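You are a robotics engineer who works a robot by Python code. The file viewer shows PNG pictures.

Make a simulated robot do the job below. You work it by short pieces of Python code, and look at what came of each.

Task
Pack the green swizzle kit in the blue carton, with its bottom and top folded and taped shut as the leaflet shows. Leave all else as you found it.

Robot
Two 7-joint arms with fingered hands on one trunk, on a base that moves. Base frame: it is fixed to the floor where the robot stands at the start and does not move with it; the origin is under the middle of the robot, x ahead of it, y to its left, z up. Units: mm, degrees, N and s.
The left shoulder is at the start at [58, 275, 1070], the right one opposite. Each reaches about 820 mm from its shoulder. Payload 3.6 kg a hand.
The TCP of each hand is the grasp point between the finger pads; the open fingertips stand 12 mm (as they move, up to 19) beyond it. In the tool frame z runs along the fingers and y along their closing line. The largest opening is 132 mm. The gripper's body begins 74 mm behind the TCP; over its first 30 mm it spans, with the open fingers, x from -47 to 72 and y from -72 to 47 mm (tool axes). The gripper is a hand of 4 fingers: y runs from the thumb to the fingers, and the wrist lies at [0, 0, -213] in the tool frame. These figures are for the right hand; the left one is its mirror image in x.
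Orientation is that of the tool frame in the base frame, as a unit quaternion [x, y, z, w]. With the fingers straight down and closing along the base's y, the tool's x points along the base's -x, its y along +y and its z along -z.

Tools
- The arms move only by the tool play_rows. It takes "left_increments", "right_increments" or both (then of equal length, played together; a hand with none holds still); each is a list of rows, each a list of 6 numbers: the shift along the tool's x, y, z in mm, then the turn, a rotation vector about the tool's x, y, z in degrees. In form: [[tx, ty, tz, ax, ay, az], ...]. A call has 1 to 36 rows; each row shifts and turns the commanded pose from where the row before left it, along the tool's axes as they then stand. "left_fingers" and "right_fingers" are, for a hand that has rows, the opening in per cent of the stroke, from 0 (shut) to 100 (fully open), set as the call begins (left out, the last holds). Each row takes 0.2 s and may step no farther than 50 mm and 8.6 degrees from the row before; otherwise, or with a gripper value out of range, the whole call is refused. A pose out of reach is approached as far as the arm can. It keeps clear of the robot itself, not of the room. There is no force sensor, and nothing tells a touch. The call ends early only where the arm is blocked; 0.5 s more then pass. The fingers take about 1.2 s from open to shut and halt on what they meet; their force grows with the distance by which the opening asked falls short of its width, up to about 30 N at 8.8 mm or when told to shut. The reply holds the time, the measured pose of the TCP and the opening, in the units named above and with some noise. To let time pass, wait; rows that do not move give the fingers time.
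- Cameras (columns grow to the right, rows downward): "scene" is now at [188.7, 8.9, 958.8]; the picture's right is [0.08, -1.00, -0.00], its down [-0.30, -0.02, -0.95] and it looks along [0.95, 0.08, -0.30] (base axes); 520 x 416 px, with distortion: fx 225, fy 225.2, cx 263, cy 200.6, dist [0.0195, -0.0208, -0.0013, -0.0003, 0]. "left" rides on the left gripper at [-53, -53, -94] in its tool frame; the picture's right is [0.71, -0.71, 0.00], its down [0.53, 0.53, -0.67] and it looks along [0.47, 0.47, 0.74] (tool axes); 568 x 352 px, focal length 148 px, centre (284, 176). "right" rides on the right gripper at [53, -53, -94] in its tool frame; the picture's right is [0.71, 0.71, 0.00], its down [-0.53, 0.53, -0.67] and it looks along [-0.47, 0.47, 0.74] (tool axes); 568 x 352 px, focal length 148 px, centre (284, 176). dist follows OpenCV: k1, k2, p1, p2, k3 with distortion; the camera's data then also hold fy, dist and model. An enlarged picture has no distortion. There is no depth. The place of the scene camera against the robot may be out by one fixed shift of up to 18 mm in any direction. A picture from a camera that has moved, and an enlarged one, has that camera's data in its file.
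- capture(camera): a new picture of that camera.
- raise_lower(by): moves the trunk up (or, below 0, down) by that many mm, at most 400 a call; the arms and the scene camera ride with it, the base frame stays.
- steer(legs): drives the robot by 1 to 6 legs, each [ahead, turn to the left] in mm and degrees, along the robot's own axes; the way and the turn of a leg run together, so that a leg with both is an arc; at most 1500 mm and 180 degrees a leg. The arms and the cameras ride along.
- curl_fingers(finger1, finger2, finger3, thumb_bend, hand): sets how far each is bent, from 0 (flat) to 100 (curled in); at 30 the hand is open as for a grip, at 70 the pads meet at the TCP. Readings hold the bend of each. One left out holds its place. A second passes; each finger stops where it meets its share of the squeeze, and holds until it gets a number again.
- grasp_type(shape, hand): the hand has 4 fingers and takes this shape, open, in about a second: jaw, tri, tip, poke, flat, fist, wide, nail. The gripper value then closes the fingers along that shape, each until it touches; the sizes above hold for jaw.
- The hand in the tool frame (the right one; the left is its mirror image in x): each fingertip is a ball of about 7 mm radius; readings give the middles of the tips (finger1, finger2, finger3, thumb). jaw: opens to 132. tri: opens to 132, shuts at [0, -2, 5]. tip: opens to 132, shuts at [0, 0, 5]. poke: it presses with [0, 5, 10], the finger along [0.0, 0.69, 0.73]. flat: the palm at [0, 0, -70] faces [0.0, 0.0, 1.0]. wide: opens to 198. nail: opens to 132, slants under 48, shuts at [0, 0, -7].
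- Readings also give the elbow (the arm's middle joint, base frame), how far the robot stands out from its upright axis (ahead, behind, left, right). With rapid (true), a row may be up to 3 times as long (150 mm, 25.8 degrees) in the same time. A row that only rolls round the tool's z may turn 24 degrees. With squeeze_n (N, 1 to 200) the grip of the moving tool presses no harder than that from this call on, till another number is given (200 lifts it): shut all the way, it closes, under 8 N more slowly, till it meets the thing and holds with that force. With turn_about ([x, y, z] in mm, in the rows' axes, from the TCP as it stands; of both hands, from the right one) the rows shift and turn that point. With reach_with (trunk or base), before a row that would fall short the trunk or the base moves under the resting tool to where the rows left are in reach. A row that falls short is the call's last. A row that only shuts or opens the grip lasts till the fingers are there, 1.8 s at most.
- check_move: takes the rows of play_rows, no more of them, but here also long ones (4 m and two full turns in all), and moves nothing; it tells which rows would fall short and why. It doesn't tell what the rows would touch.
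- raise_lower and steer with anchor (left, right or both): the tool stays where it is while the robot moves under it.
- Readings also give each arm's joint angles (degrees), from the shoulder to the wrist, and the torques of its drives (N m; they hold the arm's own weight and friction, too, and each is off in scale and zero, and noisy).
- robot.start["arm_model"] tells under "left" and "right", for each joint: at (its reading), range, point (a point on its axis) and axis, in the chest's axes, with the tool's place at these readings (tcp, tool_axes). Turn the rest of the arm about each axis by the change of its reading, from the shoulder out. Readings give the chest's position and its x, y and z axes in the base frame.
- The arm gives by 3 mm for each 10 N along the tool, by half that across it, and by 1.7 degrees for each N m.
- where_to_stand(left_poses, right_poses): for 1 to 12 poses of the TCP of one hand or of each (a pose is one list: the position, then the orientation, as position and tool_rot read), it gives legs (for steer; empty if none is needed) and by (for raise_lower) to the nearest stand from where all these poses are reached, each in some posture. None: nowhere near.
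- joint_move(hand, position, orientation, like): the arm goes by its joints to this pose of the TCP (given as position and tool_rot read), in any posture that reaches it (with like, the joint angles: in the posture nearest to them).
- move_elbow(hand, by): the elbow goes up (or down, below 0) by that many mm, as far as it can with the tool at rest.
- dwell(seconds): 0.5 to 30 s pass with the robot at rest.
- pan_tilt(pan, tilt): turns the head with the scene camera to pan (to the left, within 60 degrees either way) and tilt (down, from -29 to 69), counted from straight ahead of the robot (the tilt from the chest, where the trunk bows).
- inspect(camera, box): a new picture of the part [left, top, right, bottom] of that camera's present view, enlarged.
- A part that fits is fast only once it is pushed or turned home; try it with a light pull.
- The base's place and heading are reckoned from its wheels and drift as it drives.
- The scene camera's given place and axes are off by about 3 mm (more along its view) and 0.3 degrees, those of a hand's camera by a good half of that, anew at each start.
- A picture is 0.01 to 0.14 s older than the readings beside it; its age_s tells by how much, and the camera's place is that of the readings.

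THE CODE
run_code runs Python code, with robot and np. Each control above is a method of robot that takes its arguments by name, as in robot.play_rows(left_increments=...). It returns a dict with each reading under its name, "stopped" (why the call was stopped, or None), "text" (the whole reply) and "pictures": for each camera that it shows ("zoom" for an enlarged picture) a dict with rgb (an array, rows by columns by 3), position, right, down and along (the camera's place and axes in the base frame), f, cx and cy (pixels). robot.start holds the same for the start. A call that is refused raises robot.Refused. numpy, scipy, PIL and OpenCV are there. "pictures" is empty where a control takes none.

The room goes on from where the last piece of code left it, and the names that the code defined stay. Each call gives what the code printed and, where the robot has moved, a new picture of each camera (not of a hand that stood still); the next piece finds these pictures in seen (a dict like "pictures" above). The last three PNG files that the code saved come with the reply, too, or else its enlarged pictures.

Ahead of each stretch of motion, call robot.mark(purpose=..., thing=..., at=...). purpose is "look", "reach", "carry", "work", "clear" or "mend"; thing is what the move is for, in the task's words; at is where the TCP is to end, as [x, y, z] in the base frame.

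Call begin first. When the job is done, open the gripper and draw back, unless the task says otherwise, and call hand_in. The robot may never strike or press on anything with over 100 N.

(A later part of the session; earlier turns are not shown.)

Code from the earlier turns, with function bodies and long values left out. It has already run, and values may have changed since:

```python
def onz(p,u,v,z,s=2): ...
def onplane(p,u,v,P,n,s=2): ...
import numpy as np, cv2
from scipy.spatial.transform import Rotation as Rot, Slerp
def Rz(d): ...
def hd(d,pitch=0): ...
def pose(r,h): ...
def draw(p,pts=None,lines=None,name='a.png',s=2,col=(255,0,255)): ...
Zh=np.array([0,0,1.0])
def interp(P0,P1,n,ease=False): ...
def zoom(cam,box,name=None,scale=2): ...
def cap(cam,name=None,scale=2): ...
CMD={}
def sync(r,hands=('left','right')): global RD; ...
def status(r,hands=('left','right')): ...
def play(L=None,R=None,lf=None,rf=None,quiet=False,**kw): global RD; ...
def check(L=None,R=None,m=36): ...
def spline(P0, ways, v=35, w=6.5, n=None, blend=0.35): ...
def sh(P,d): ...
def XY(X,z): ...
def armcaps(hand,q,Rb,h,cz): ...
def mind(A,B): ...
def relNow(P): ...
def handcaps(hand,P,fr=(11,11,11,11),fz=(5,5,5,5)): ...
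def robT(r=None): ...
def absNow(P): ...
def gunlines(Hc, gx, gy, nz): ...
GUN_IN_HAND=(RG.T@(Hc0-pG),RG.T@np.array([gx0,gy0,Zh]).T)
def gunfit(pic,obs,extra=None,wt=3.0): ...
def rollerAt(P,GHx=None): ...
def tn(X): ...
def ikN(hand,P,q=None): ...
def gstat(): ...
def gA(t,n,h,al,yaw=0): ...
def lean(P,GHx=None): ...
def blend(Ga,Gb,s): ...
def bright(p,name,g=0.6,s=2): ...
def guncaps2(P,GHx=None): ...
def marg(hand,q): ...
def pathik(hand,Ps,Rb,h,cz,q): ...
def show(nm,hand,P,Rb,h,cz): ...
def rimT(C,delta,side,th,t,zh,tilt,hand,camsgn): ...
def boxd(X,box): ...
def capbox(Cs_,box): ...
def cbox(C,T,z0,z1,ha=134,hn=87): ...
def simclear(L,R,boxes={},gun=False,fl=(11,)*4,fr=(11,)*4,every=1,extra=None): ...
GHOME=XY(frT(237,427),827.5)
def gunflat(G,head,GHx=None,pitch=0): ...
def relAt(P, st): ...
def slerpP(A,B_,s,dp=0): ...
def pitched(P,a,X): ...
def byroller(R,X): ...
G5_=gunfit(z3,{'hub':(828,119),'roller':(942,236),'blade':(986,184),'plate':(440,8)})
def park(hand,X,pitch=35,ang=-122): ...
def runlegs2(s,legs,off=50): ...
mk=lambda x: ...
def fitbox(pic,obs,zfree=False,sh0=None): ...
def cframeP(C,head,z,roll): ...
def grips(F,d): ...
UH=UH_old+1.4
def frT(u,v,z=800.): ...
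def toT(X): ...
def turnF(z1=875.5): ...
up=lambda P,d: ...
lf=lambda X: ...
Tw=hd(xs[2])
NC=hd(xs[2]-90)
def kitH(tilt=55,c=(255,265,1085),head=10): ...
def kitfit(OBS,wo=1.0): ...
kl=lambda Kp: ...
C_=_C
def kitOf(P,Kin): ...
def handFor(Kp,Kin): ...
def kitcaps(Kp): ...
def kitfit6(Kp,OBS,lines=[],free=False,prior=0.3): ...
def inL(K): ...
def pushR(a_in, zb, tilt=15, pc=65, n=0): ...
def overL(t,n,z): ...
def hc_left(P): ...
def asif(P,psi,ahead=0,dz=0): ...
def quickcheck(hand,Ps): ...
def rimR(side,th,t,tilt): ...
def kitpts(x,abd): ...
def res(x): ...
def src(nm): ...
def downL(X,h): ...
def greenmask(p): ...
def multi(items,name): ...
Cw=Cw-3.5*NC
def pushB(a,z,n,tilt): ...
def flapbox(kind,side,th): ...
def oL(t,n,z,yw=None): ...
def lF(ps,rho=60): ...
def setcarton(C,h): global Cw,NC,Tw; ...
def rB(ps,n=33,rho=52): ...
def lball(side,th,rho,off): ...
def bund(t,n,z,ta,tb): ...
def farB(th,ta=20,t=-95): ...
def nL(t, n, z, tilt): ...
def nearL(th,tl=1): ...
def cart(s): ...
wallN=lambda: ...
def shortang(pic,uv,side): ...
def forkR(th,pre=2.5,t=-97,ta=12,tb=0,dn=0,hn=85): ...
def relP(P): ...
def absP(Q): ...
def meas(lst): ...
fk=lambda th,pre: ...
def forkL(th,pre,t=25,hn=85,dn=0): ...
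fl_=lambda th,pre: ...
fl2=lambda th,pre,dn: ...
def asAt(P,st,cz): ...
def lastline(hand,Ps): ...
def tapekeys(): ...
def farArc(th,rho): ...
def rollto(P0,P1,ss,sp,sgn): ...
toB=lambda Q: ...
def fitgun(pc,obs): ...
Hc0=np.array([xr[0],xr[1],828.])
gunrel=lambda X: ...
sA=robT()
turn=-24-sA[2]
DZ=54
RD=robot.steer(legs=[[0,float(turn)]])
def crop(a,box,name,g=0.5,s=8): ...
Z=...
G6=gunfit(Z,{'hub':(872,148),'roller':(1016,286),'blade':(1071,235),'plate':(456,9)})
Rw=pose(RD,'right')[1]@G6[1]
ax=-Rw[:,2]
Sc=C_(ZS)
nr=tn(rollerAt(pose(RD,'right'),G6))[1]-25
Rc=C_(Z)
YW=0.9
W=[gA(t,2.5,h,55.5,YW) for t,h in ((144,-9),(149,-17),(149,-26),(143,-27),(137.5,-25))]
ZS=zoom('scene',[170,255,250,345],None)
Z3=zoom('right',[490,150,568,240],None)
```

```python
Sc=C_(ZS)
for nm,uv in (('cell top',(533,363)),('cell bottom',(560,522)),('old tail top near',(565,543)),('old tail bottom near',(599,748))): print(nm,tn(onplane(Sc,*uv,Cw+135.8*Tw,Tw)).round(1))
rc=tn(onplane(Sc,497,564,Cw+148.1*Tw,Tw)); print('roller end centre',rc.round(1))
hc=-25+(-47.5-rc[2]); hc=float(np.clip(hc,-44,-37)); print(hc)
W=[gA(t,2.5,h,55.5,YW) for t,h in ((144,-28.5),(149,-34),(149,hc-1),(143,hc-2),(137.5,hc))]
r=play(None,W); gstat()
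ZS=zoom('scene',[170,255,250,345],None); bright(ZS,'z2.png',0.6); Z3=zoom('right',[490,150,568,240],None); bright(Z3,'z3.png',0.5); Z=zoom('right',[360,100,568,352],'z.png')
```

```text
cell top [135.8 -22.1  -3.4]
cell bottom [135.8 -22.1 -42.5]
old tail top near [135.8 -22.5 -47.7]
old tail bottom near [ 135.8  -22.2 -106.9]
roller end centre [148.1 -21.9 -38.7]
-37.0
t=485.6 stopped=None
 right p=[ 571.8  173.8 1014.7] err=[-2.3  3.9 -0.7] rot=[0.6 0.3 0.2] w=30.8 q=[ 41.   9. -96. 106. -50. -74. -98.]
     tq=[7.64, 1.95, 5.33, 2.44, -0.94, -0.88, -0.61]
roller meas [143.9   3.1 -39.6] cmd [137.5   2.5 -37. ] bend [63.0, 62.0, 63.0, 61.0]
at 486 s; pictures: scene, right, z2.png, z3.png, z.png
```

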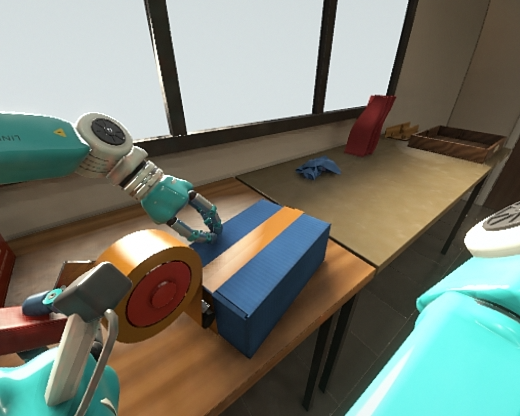

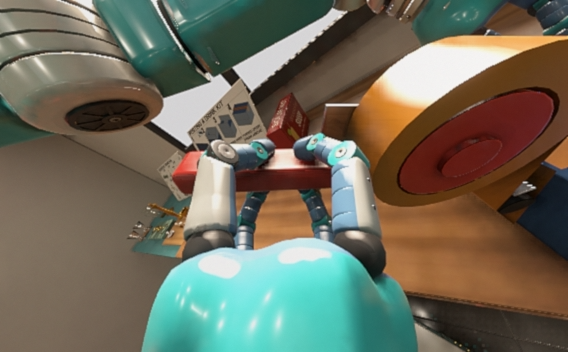

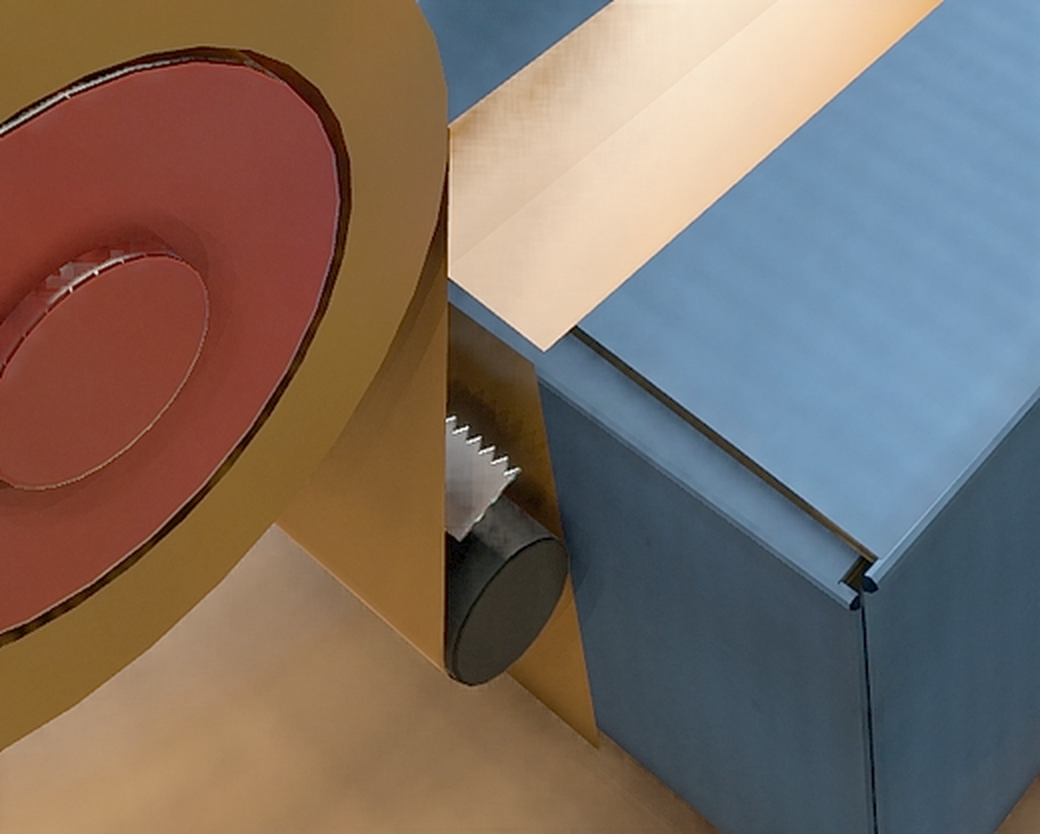

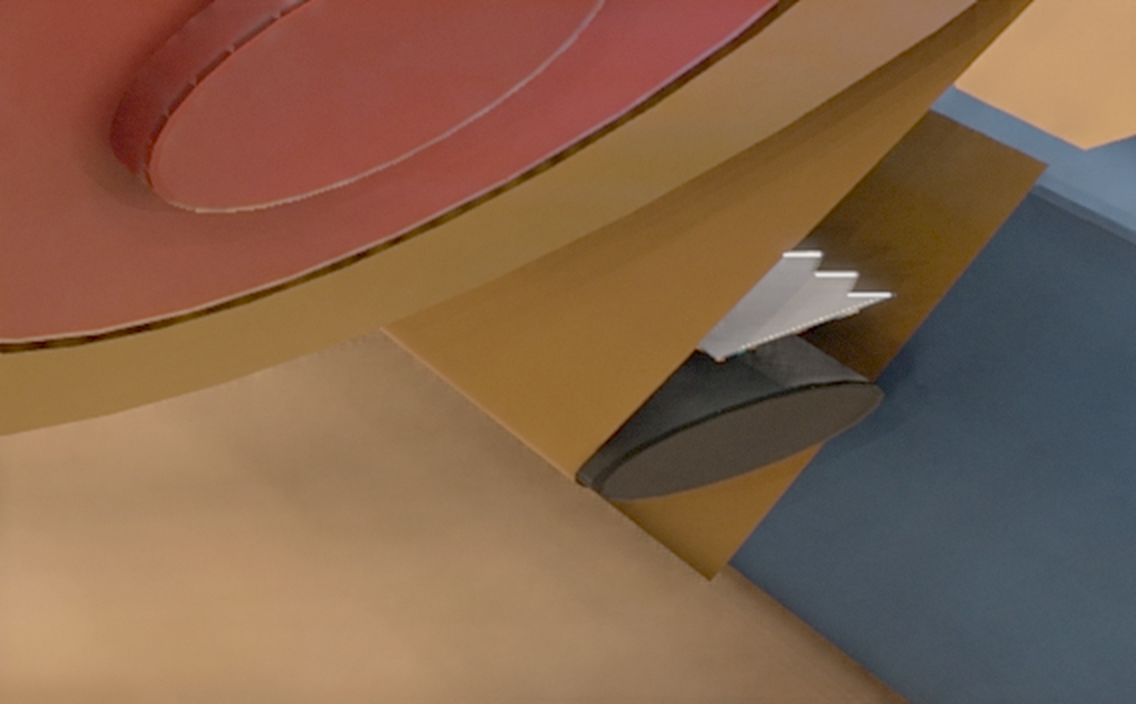

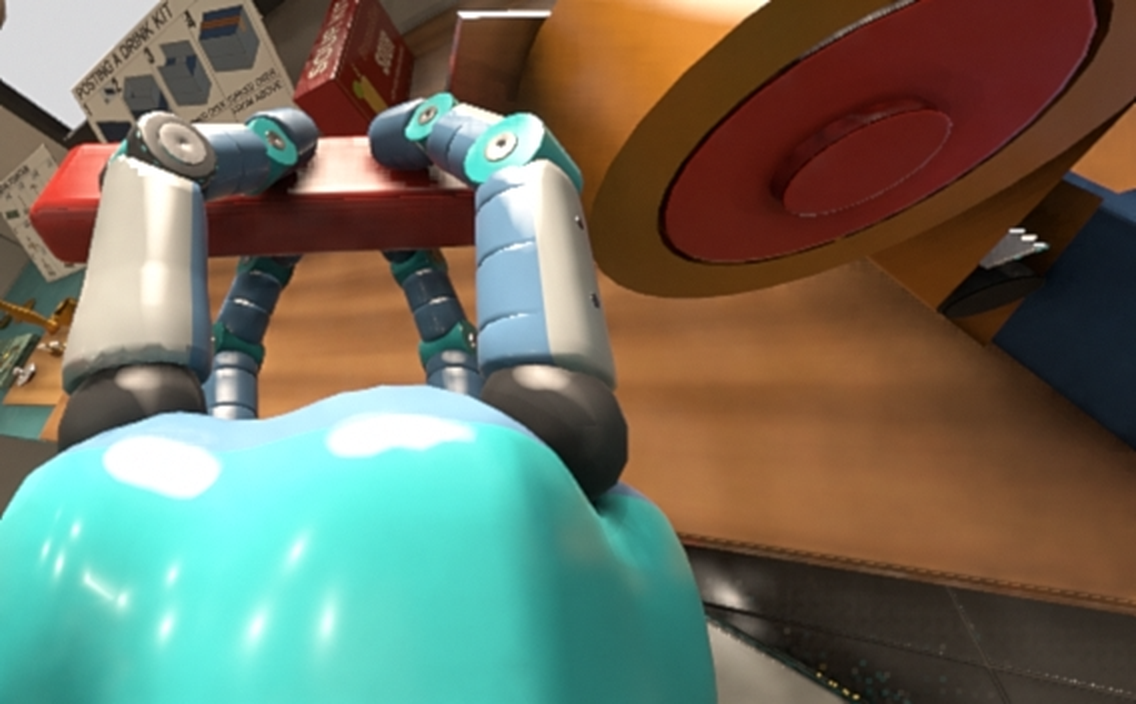

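```python
ZS=zoom('scene',[200,295,230,325],None); bright(ZS,'z1.png',0.5)
W=[gA(t,2.5,h,al,YW) for t,h,al in ((146,-40,53.5),(151,-41,46.5),(154,-42,39),(154,-42,32),(149,-42,31.5),(145.5,-42,31.5),(143,-42,31.5))]
simclear(None,W,{},gun=True,fl=(9,)*4,fr=(21,)*4)
if check(None,W):
    robot.mark(purpose='work',thing='cut the tape with the blade of the tape gun',at=[float(v) for v in W[-1][0].round()])
    r=play(None,W); gstat()
    ZS=zoom('scene',[170,255,250,345],None); bright(ZS,'z2.png',0.6); Z3=zoom('right',[490,150,568,240],None); bright(Z3,'z3.png',0.5); Z=zoom('right',[360,100,568,352],None)
```

```text
ik left ((0,), 0)
   margin left ((32,), 0)
   ik right ((0,), 0)
   margin right ((24,), 5)
   right-body ((-15, 'wrist', 'trunk'), 0)
   L-R ((19, 'f2p', 'roll'), 6)
   q end [ 67.  10. -74.  37. -63.  55.   4.] [ 29.  21. -76. 120. -45. -56. -92.]
every row is in reach (7 rows)
t=487.5 stopped=None
 right p=[ 609.1  114.3 1060. ] err=[ 0.1  2.5 -2.4] rot=[ 0.7  0.4 -0. ] w=30.8 q=[ 40.  22. -86. 120. -44. -66. -81.]
     tq=[9.05, 2.38, 5.37, 3.0, -1.1, -0.34, -0.5]
roller meas [147.8   3.9 -45.5] cmd [143.    2.5 -42. ] bend [63.0, 62.0, 63.0, 61.0]
at 488 s; pictures: scene, right, z1.png, z2.png, z3.png
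```

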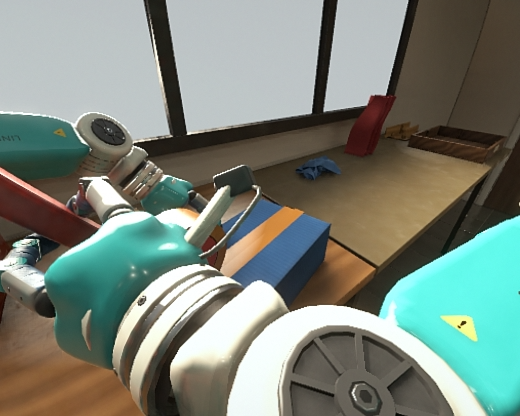

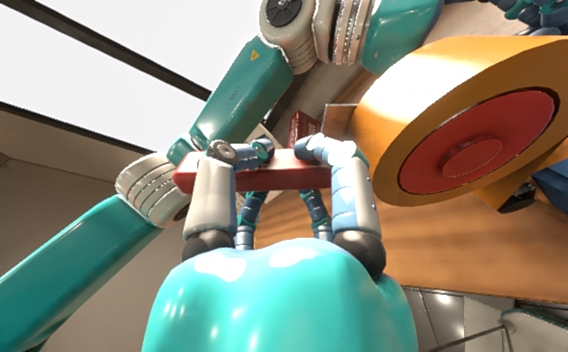

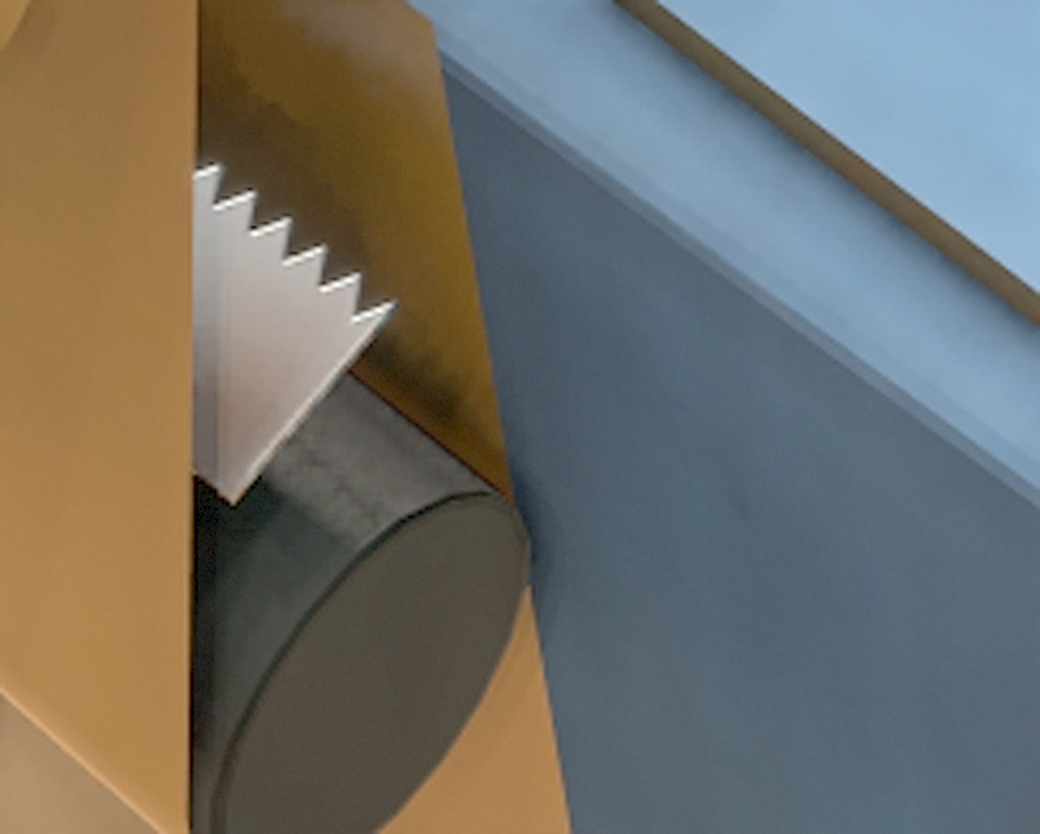

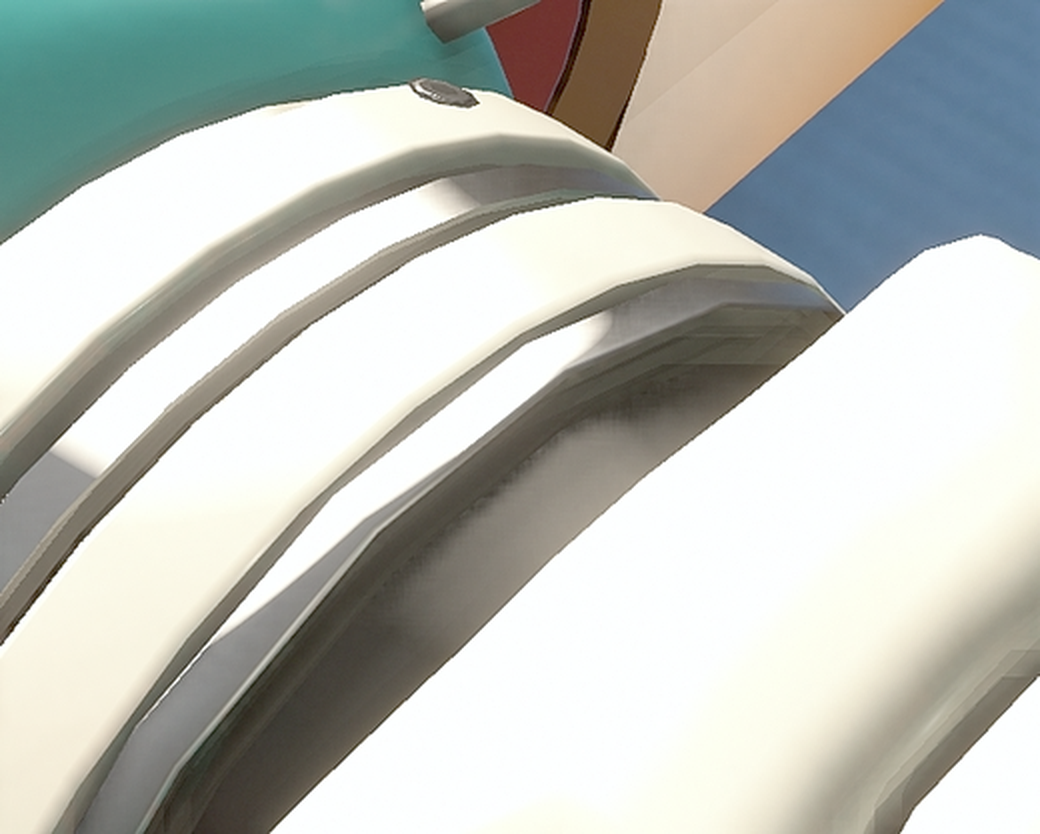

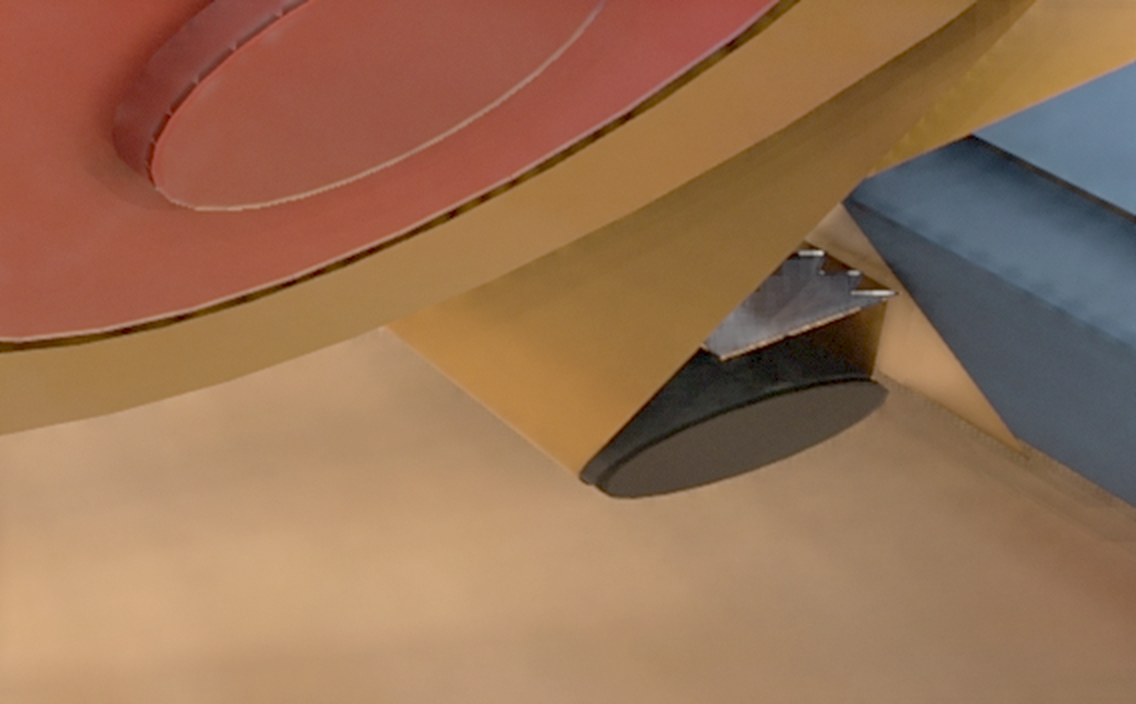

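```python
for n in ['gunflat','asif','slerpP','interp','park','relNow','absNow','relAt','cbox','capbox','gunlines','robT','toT','frT','runlegs2']: src(n)
print(Hc0,GHOME,sA,robT(),turn,DZ)
```

```text
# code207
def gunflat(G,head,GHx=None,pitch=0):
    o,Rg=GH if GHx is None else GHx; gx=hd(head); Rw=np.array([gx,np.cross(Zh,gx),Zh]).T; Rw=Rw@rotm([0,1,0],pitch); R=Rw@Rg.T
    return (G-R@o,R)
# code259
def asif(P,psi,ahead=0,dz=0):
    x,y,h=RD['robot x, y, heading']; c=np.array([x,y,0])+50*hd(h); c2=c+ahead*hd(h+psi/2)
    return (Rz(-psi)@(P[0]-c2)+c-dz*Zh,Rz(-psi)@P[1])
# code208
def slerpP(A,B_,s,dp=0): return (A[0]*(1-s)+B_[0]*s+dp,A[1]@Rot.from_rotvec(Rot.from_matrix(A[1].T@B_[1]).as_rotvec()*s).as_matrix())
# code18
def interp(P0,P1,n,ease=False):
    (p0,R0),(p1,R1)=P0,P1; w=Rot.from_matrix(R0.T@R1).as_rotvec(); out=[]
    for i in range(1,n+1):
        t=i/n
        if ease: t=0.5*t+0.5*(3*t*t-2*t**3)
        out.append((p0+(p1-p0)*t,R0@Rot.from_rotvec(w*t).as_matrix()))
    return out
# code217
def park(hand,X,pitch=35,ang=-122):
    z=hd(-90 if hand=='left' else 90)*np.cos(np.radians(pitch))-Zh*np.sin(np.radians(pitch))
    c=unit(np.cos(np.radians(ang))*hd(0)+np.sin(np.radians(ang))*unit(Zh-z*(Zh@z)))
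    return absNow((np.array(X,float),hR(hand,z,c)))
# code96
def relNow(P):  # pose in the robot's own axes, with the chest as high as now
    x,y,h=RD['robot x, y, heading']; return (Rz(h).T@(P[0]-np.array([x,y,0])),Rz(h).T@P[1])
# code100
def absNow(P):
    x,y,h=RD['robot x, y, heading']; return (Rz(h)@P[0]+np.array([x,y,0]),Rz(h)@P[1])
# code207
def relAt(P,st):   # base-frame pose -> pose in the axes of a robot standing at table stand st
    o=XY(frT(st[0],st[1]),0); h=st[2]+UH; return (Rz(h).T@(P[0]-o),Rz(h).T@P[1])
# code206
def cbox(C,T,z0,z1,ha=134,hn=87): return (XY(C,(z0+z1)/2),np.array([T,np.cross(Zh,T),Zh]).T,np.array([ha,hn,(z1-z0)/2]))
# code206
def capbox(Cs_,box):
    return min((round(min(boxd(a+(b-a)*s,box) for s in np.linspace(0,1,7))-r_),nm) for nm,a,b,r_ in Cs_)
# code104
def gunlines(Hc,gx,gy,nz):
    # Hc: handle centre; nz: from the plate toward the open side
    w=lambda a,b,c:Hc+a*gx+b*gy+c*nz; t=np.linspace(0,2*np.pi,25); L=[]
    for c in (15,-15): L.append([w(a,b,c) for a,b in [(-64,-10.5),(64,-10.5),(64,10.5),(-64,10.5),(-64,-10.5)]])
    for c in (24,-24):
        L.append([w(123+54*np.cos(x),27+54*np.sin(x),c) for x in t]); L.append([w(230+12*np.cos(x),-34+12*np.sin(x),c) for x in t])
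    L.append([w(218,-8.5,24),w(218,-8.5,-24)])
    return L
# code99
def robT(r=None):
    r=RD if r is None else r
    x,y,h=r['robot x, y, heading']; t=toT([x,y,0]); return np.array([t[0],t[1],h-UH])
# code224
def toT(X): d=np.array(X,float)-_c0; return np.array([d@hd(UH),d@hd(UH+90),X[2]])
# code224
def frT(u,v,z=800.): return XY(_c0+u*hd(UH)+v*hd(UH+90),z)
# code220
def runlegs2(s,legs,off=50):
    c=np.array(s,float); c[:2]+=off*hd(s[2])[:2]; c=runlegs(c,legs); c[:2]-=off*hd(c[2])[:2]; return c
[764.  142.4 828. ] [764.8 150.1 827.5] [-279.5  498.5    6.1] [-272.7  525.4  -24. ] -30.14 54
at 488 s; pictures: none, as the robot has not moved
```

```python
G7=blend(G6,G5_,0.7); Gp=blend(GUN_IN_HAND,G7,0.7)
Ghome=np.array([764.5,147,828.]); Pd=gunflat(Ghome,32.6,Gp)
print(tn(Ghome).round(),tn(Pd[0]).round(),relNow(Pd)[0].round())
x,y,h=RD['robot x, y, heading']; cz=RD['chest position'][2]
src('pathik')
R0_=CMD['right']; R1_=gA(176,4,-38,34)
chain=[R1_]+[slerpP(R1_,up(Pd,90),s,Zh*40*np.sin(np.pi*s)) for s in np.linspace(0,1,8)[1:]]+[Pd]
for dh in (0,10,20,30):
  for dz in (0,-54,-100,-150):
    st=runlegs2(robT(),[[0,dh]]); o=frT(st[0],st[1],0)
    qs,e=pathik('right',chain,o[:2],st[2]+UH,cz+dz,RD['right_joint angles'])
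    print(dh,dz,round(e),[round(marg('right',q)) for q in qs][-3:],qs[-1].round())
print(robot.where_to_stand(right_poses=[list(map(float,Pd[0]))+list(map(float,Rot.from_matrix(Pd[1]).as_quat()))])['text'])
```

```text
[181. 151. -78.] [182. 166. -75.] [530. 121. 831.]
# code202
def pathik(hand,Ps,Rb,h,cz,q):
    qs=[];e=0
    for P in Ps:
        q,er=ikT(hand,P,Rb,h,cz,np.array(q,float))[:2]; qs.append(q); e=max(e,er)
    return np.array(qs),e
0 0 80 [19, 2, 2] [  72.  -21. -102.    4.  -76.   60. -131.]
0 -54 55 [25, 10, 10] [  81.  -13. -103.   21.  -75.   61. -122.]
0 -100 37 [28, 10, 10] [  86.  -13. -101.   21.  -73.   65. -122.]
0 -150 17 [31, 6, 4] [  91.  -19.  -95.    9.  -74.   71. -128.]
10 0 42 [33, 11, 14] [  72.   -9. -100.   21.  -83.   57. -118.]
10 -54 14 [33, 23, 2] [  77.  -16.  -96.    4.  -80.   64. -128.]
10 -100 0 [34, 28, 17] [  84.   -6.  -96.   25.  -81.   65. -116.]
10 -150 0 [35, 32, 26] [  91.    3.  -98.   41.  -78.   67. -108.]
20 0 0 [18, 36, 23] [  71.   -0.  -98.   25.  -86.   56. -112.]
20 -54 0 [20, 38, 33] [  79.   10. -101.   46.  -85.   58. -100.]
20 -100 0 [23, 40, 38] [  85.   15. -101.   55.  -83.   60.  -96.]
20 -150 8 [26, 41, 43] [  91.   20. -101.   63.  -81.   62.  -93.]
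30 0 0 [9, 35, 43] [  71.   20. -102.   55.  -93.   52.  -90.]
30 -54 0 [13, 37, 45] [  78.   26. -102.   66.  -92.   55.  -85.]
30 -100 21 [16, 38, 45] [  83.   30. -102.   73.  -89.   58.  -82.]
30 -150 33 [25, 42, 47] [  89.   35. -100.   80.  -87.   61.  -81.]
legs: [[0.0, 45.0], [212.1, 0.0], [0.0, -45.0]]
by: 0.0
at 488 s; pictures: scene
```

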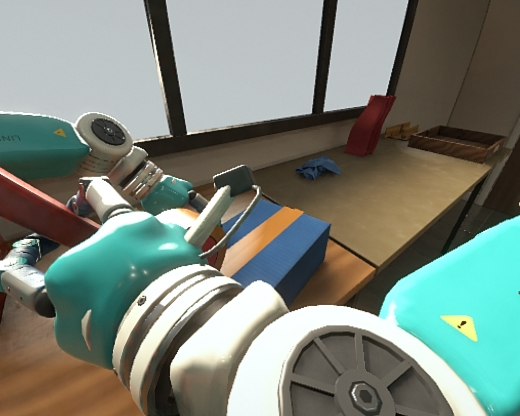

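```python
L0=CMD['left']; Lrel0=relNow(L0); print(Lrel0[0].round())
Pk=absNow((np.array([430,290,1090.]),Rz(-8)@Lrel0[1]))
Lr=spline(L0,[sh(L0,Zh*55+NC*12),sh(L0,Zh*115+Tw*55+NC*50),Pk],v=30,blend=0.3)
Lr=[sh(L0,Zh*12)]+Lr
R1_=gA(170,4,-36,33)
Rr=interp(CMD['right'],R1_,4); Rr+=[R1_]*(len(Lr)-4)
print(len(Lr))
BC=cbox(Cw,Tw,799,906,134,87)
Gn=lambda P:guncaps2(P)+handcaps('right',P,(21,)*4)
print([capbox(handcaps('left',P,(min(73,9+11*(i+1)),)*4),BC)[0] for i,P in enumerate(Lr)])
print([mind(handcaps('left',P,(min(73,9+11*(i+1)),)*4),Gn(Rr[i]))[0] for i,P in enumerate(Lr)])
simclear(Lr,Rr,{},gun=True,fl=(40,)*4,fr=(21,)*4); check(Lr,Rr)
# the turn
KITB=cbox(frT(420,666,0),hd(UH),799,960,110,35); LEAF=cbox(frT(420,947,0),hd(UH),799,1070,90,210)
x,y,h=RD['robot x, y, heading']; cz=RD['chest position'][2]
qL=RD['left_joint angles']
for P in Lr: qL=ikN('left',P,qL)[0]
c=np.array([x,y,0])+50*hd(h)
capsL=handcaps('left',Pk,(73,)*4)+armcaps('left',qL,(x,y),h,cz); capsR=Gn(R1_)
for a in (0,10,20,30):
    rot=lambda Cs:[(n,c+Rz(a)@(p-c),c+Rz(a)@(q-c),r_) for n,p,q,r_ in Cs]
    print(a,[capbox(rot(capsL),b) for b in (KITB,LEAF)],[capbox(rot(capsR),b) for b in (BC,KITB)])
```

```text
[530. -38. 916.]
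16
[-4, 7, 30, 53, 74, 93, 110, 128, 148, 170, 185, 200, 218, 238, 259, 281]
[15, 18, 23, 23, 23, 32, 38, 45, 51, 62, 72, 83, 83, 87, 95, 109]
   ik left ((0,), 0)
   margin left ((34,), 0)
   left-body ((184, 'fore', 'chest'), 0)
   ik right ((0,), 0)
   margin right ((25,), 0)
   right-body ((-26, 'wrist', 'head'), 3)
   L-R ((12, 'f2p', 'roll'), 0)
   q end [ 63.  76. -70.  93. -48.  72.  -4.] [ 29.  15. -78. 117. -46. -61. -96.]
every row is in reach (16 rows)
0 [(75, 'f1'), (67, 'f1p')] [(23, 'roller'), (263, 'plate')]
10 [(97, 'f1'), (40, 'cam')] [(73, 'roller'), (227, 'roll')]
20 [(145, 'f4'), (59, 'cam')] [(119, 'roll'), (188, 'roller')]
30 [(199, 'f4'), (111, 'cam')] [(175, 'roll'), (159, 'roll')]
at 488 s; pictures: scene
```

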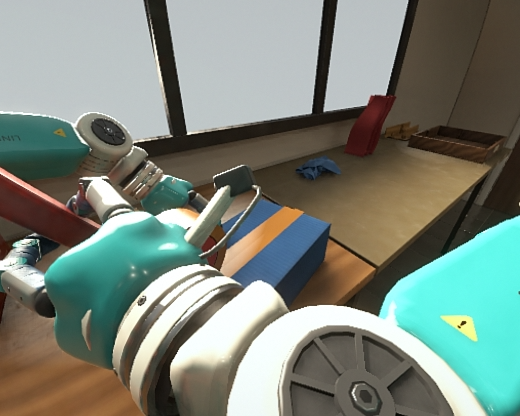

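```python
Pk=absNow((np.array([385,290,1130.]),Rz(-8)@Lrel0[1]))
Lr=[sh(L0,Zh*13+NC*3)]+spline(sh(L0,Zh*13+NC*3),[sh(L0,Zh*62+NC*35),sh(L0,Zh*140+Tw*60+NC*65),Pk],v=33,blend=0.3)
Rr=interp(CMD['right'],R1_,4); Rr+=[R1_]*(len(Lr)-4); print(len(Lr))
print([capbox(handcaps('left',P,(min(73,9+11*(i+1)),)*4),BC)[0] for i,P in enumerate(Lr)])
print([mind(handcaps('left',P,(min(73,9+11*(i+1)),)*4),Gn(Rr[i]))[0] for i,P in enumerate(Lr)])
qL=RD['left_joint angles']
for P in Lr: qL=ikN('left',P,qL)[0]
print(qL.round(),marg('left',qL))
capsL=handcaps('left',Pk,(73,)*4)+armcaps('left',qL,(x,y),h,cz)
for a in (0,10,20,30):
    rot=lambda Cs:[(n,c+Rz(a)@(p-c),c+Rz(a)@(q-c),r_) for n,p,q,r_ in Cs]
    print(a,[capbox(rot(capsL),b) for b in (KITB,LEAF)])
if check(Lr,Rr):
    robot.mark(purpose='clear',thing='blue carton, taped shut',at=[float(v) for v in Pk[0].round()])
    r=play(Lr,Rr,lf=100); gstat()
    Z3=zoom('right',[470,140,568,260],None); bright(Z3,'z3.png',0.6); Z=zoom('right',[360,100,568,352],'z.png'); pl=cap('left','l.png')
```

```text
15
[-3, 26, 54, 81, 104, 124, 142, 160, 183, 205, 221, 241, 262, 286, 311]
[18, 32, 41, 41, 42, 43, 47, 53, 62, 68, 73, 65, 66, 78, 98]
[ 62.  85. -66. 106. -46.  71.   1.] 38.19766028330123
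0 [(130, 'f1'), (93, 'f1p')]
10 [(157, 'f1'), (89, 'cam')]
20 [(202, 'f4'), (118, 'cam')]
30 [(250, 'f4'), (170, 'cam')]
every row is in reach (15 rows)
t=491.0 stopped=None
 left p=[ 649.1  337.8 1128.9] err=[-2.4 -1.8 -1.1] rot=[-0.2 -0.4  0.1] w=131.4 q=[ 47.  80. -45. 106. -54.  78.   7.]
     tq=[10.76, 8.64, 4.77, 0.46, 0.36, 0.09, 0.05]
 right p=[ 597.1  141.1 1063.2] err=[ 1.7  0.  -2.8] rot=[-0.4 -0.1 -0.2] w=30.9 q=[ 41.  16. -87. 117. -44. -71. -85.]
     tq=[8.35, -3.49, 4.56, 4.71, -1.09, 0.11, -0.22]
roller meas [167.8   4.9 -38.2] cmd [170.   4. -36.] bend [63.0, 62.0, 63.0, 61.0]
at 491 s; pictures: scene, right, left, z3.png, z.png, l.png
```

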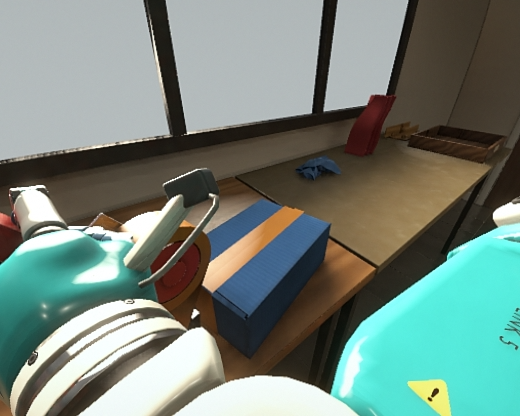

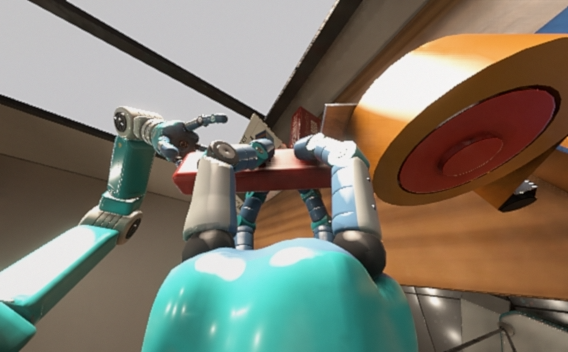

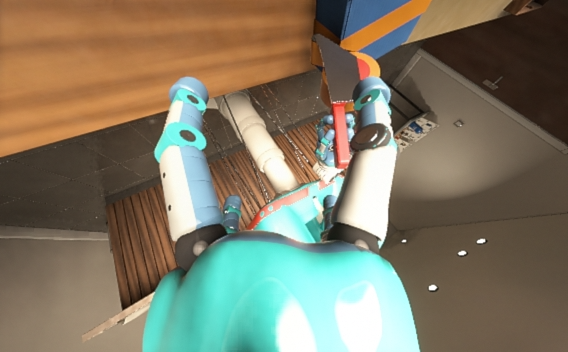

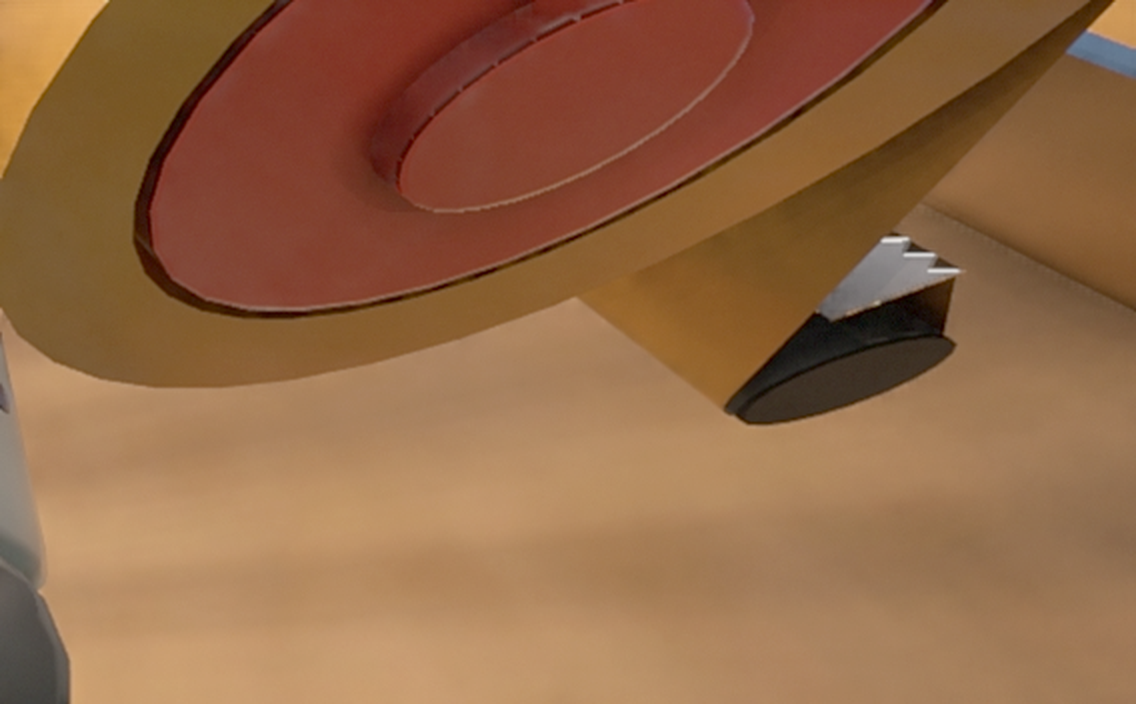

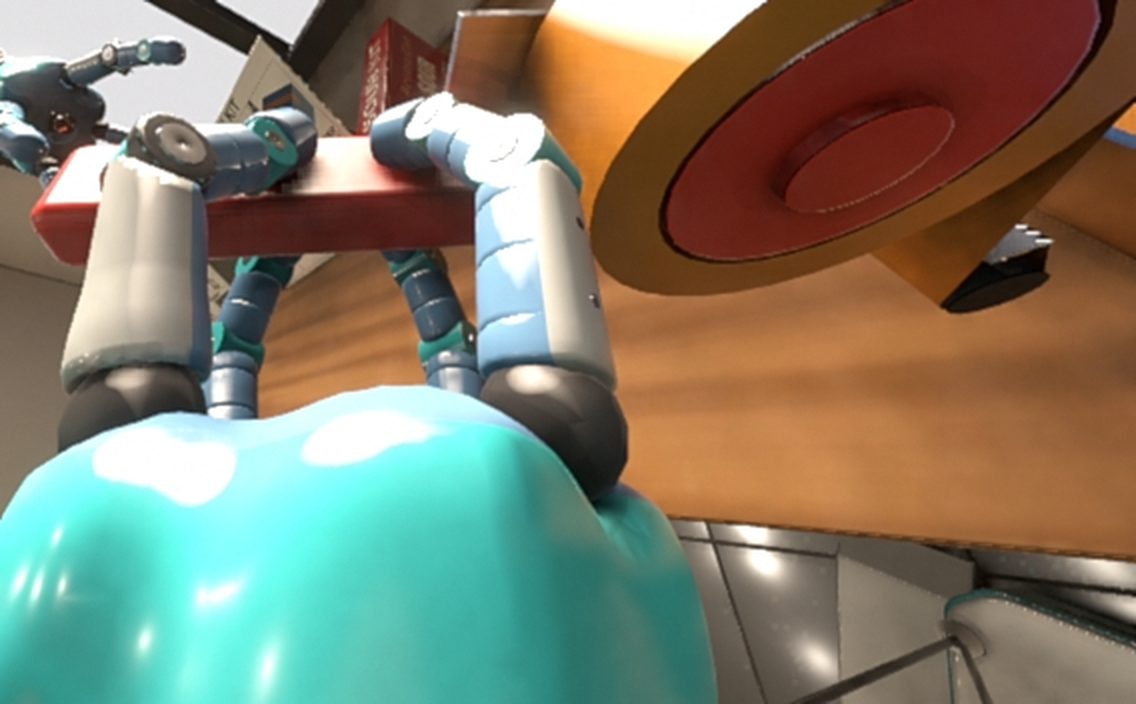

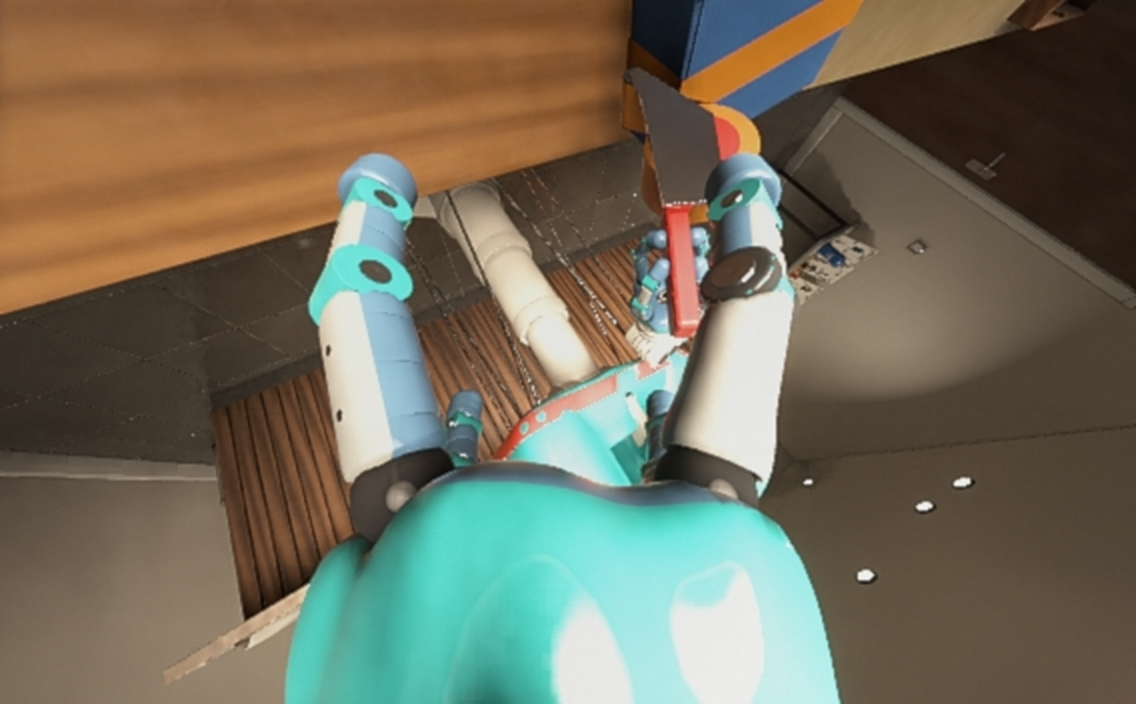

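```python
ZS=zoom('scene',[195,190,340,320],'z2.png')
G8=gunfit(Z,{'hub':(869,156),'roller':(997,291),'blade':(1053,242),'plate':(459,12)}); GH=G8
G7=blend(G8,G5_,0.6); Gp=blend(GUN_IN_HAND,G7,0.7)
x,y,h=RD['robot x, y, heading']; cz=RD['chest position'][2]; c=np.array([x,y,0])+50*hd(h)
turnP=lambda P,a:(c+Rz(a)@(P[0]-c),Rz(a)@P[1])
for a in (24,30):
    P0=turnP(CMD['right'],a); Pd=gunflat(Ghome,32.6,Gp); st=runlegs2(robT(),[[0,a]]); o=frT(st[0],st[1],0)
    Wp=spline(P0,[slerpP(P0,up(Pd,70),0.55,Zh*55+Tw*20),up(Pd,70)],v=30,w=7.5)+interp(up(Pd,70),Pd,4)
    qs,e=pathik('right',Wp,o[:2],st[2]+UH,cz,RD['right_joint angles'])
    print(a,len(Wp),round(e),min(round(marg('right',q)) for q in qs),qs[-1].round())
    print('  carton',[capbox(guncaps2(P,G7)+handcaps('right',P,(23,)*4),BC)[0] for P in Wp])
    print('  kit',[capbox(guncaps2(P,G7),KITB)[0] for P in Wp])
    print('  low',[round(min(min(k[1][2],k[2][2])-k[3] for k in guncaps2(P,G7))-799) for P in Wp])
    print('  left',[mind(guncaps2(P,G7)+handcaps('right',P,(23,)*4),handcaps('left',turnP(Pk,a),(73,)*4))[0] for P in Wp][:6])
```

```text
rot about gx,gy,nz [2.1 3.3 0. ] shift [-0.1  2.  -0.2] res [-0.8  1.1  0.9  0.  -0.3 -1.1  0.7  1.7]
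24 23 0 18 [  68.   10.  -92.   40.  -97.   58. -102.]
  carton [133, 110, 88, 73, 67, 72, 86, 106, 127, 136, 133, 123, 113, 105, 91, 72, 56, 45, 26, 26, 26, 26, 26]
  kit [158, 155, 153, 149, 145, 141, 137, 132, 126, 119, 110, 101, 93, 88, 87, 89, 92, 97, 103, 103, 103, 103, 103]
  low [61, 66, 71, 77, 84, 92, 99, 107, 115, 120, 121, 119, 113, 106, 98, 89, 79, 67, 54, 37, 19, 2, -16]
  left [106, 112, 119, 127, 137, 147]
30 23 0 14 [  67.   21.  -93.   55. -101.   57.  -91.]
  carton [168, 144, 122, 105, 96, 95, 103, 117, 135, 147, 142, 131, 119, 110, 95, 76, 59, 46, 26, 26, 26, 26, 26]
  kit [142, 133, 126, 120, 116, 113, 110, 108, 105, 101, 94, 86, 79, 76, 78, 83, 88, 95, 103, 103, 103, 103, 103]
  low [61, 65, 69, 75, 81, 88, 96, 103, 111, 116, 117, 114, 109, 102, 95, 87, 77, 66, 54, 37, 19, 2, -16]
  left [108, 116, 125, 136, 147, 159]
at 491 s; pictures: z2.png
```

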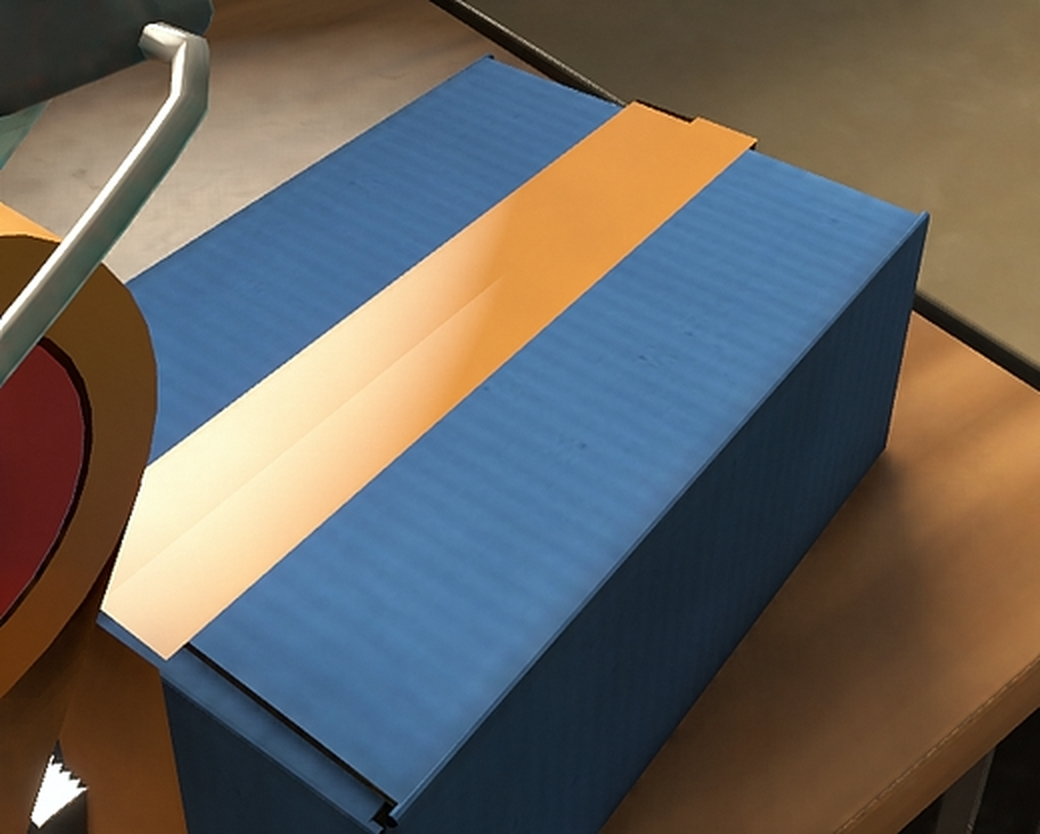

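```python
robot.mark(purpose='carry',thing='tape gun, back to its place on the table',at=[float(v) for v in Pd[0].round()])
RD=robot.steer(legs=[[0,30.0]]); print(RD['stopped'],robT(RD),RD['chest position']); sync(RD); HEAD=RD['robot x, y, heading'][2]; status(RD)
ps=cap('scene')
LN=[[frT(0,0),frT(0,1229),frT(615,1229),frT(615,0),frT(0,0)]]+gunlines(Ghome,hd(32.6),np.cross(Zh,hd(32.6)),Zh)+[[XY(Cw+a*133*Tw+b*86.5*NC,z) for a,b in ((1,1),(1,-1),(-1,-1),(-1,1),(1,1))] for z in (799,903)]
draw(C_(ps),lines=LN,name='s.png'); pr=cap('right'); draw(C_(pr),lines=LN,name='r.png')
```

```text
None [-274.7  499.4    5.6] [247.0, 71.4, 1298.4]
t=493.5 stopped=None
 left p=[ 480.1  488.5 1128.5] err=[0. 0. 0.] rot=[0. 0. 0.] w=131.4 q=[ 47.  80. -45. 106. -54.  78.   7.]
     tq=[9.63, 8.68, 4.42, 0.18, 0.19, -0.09, 0.08]
 right p=[ 530.9  291.3 1065.4] err=[0. 0. 0.] rot=[0. 0. 0.] w=30.9 q=[ 41.  16. -87. 117. -44. -71. -85.]
     tq=[8.29, -2.45, 4.47, 4.14, -1.17, 0.23, -0.17]
at 494 s; pictures: scene, right, left, s.png, r.png
```

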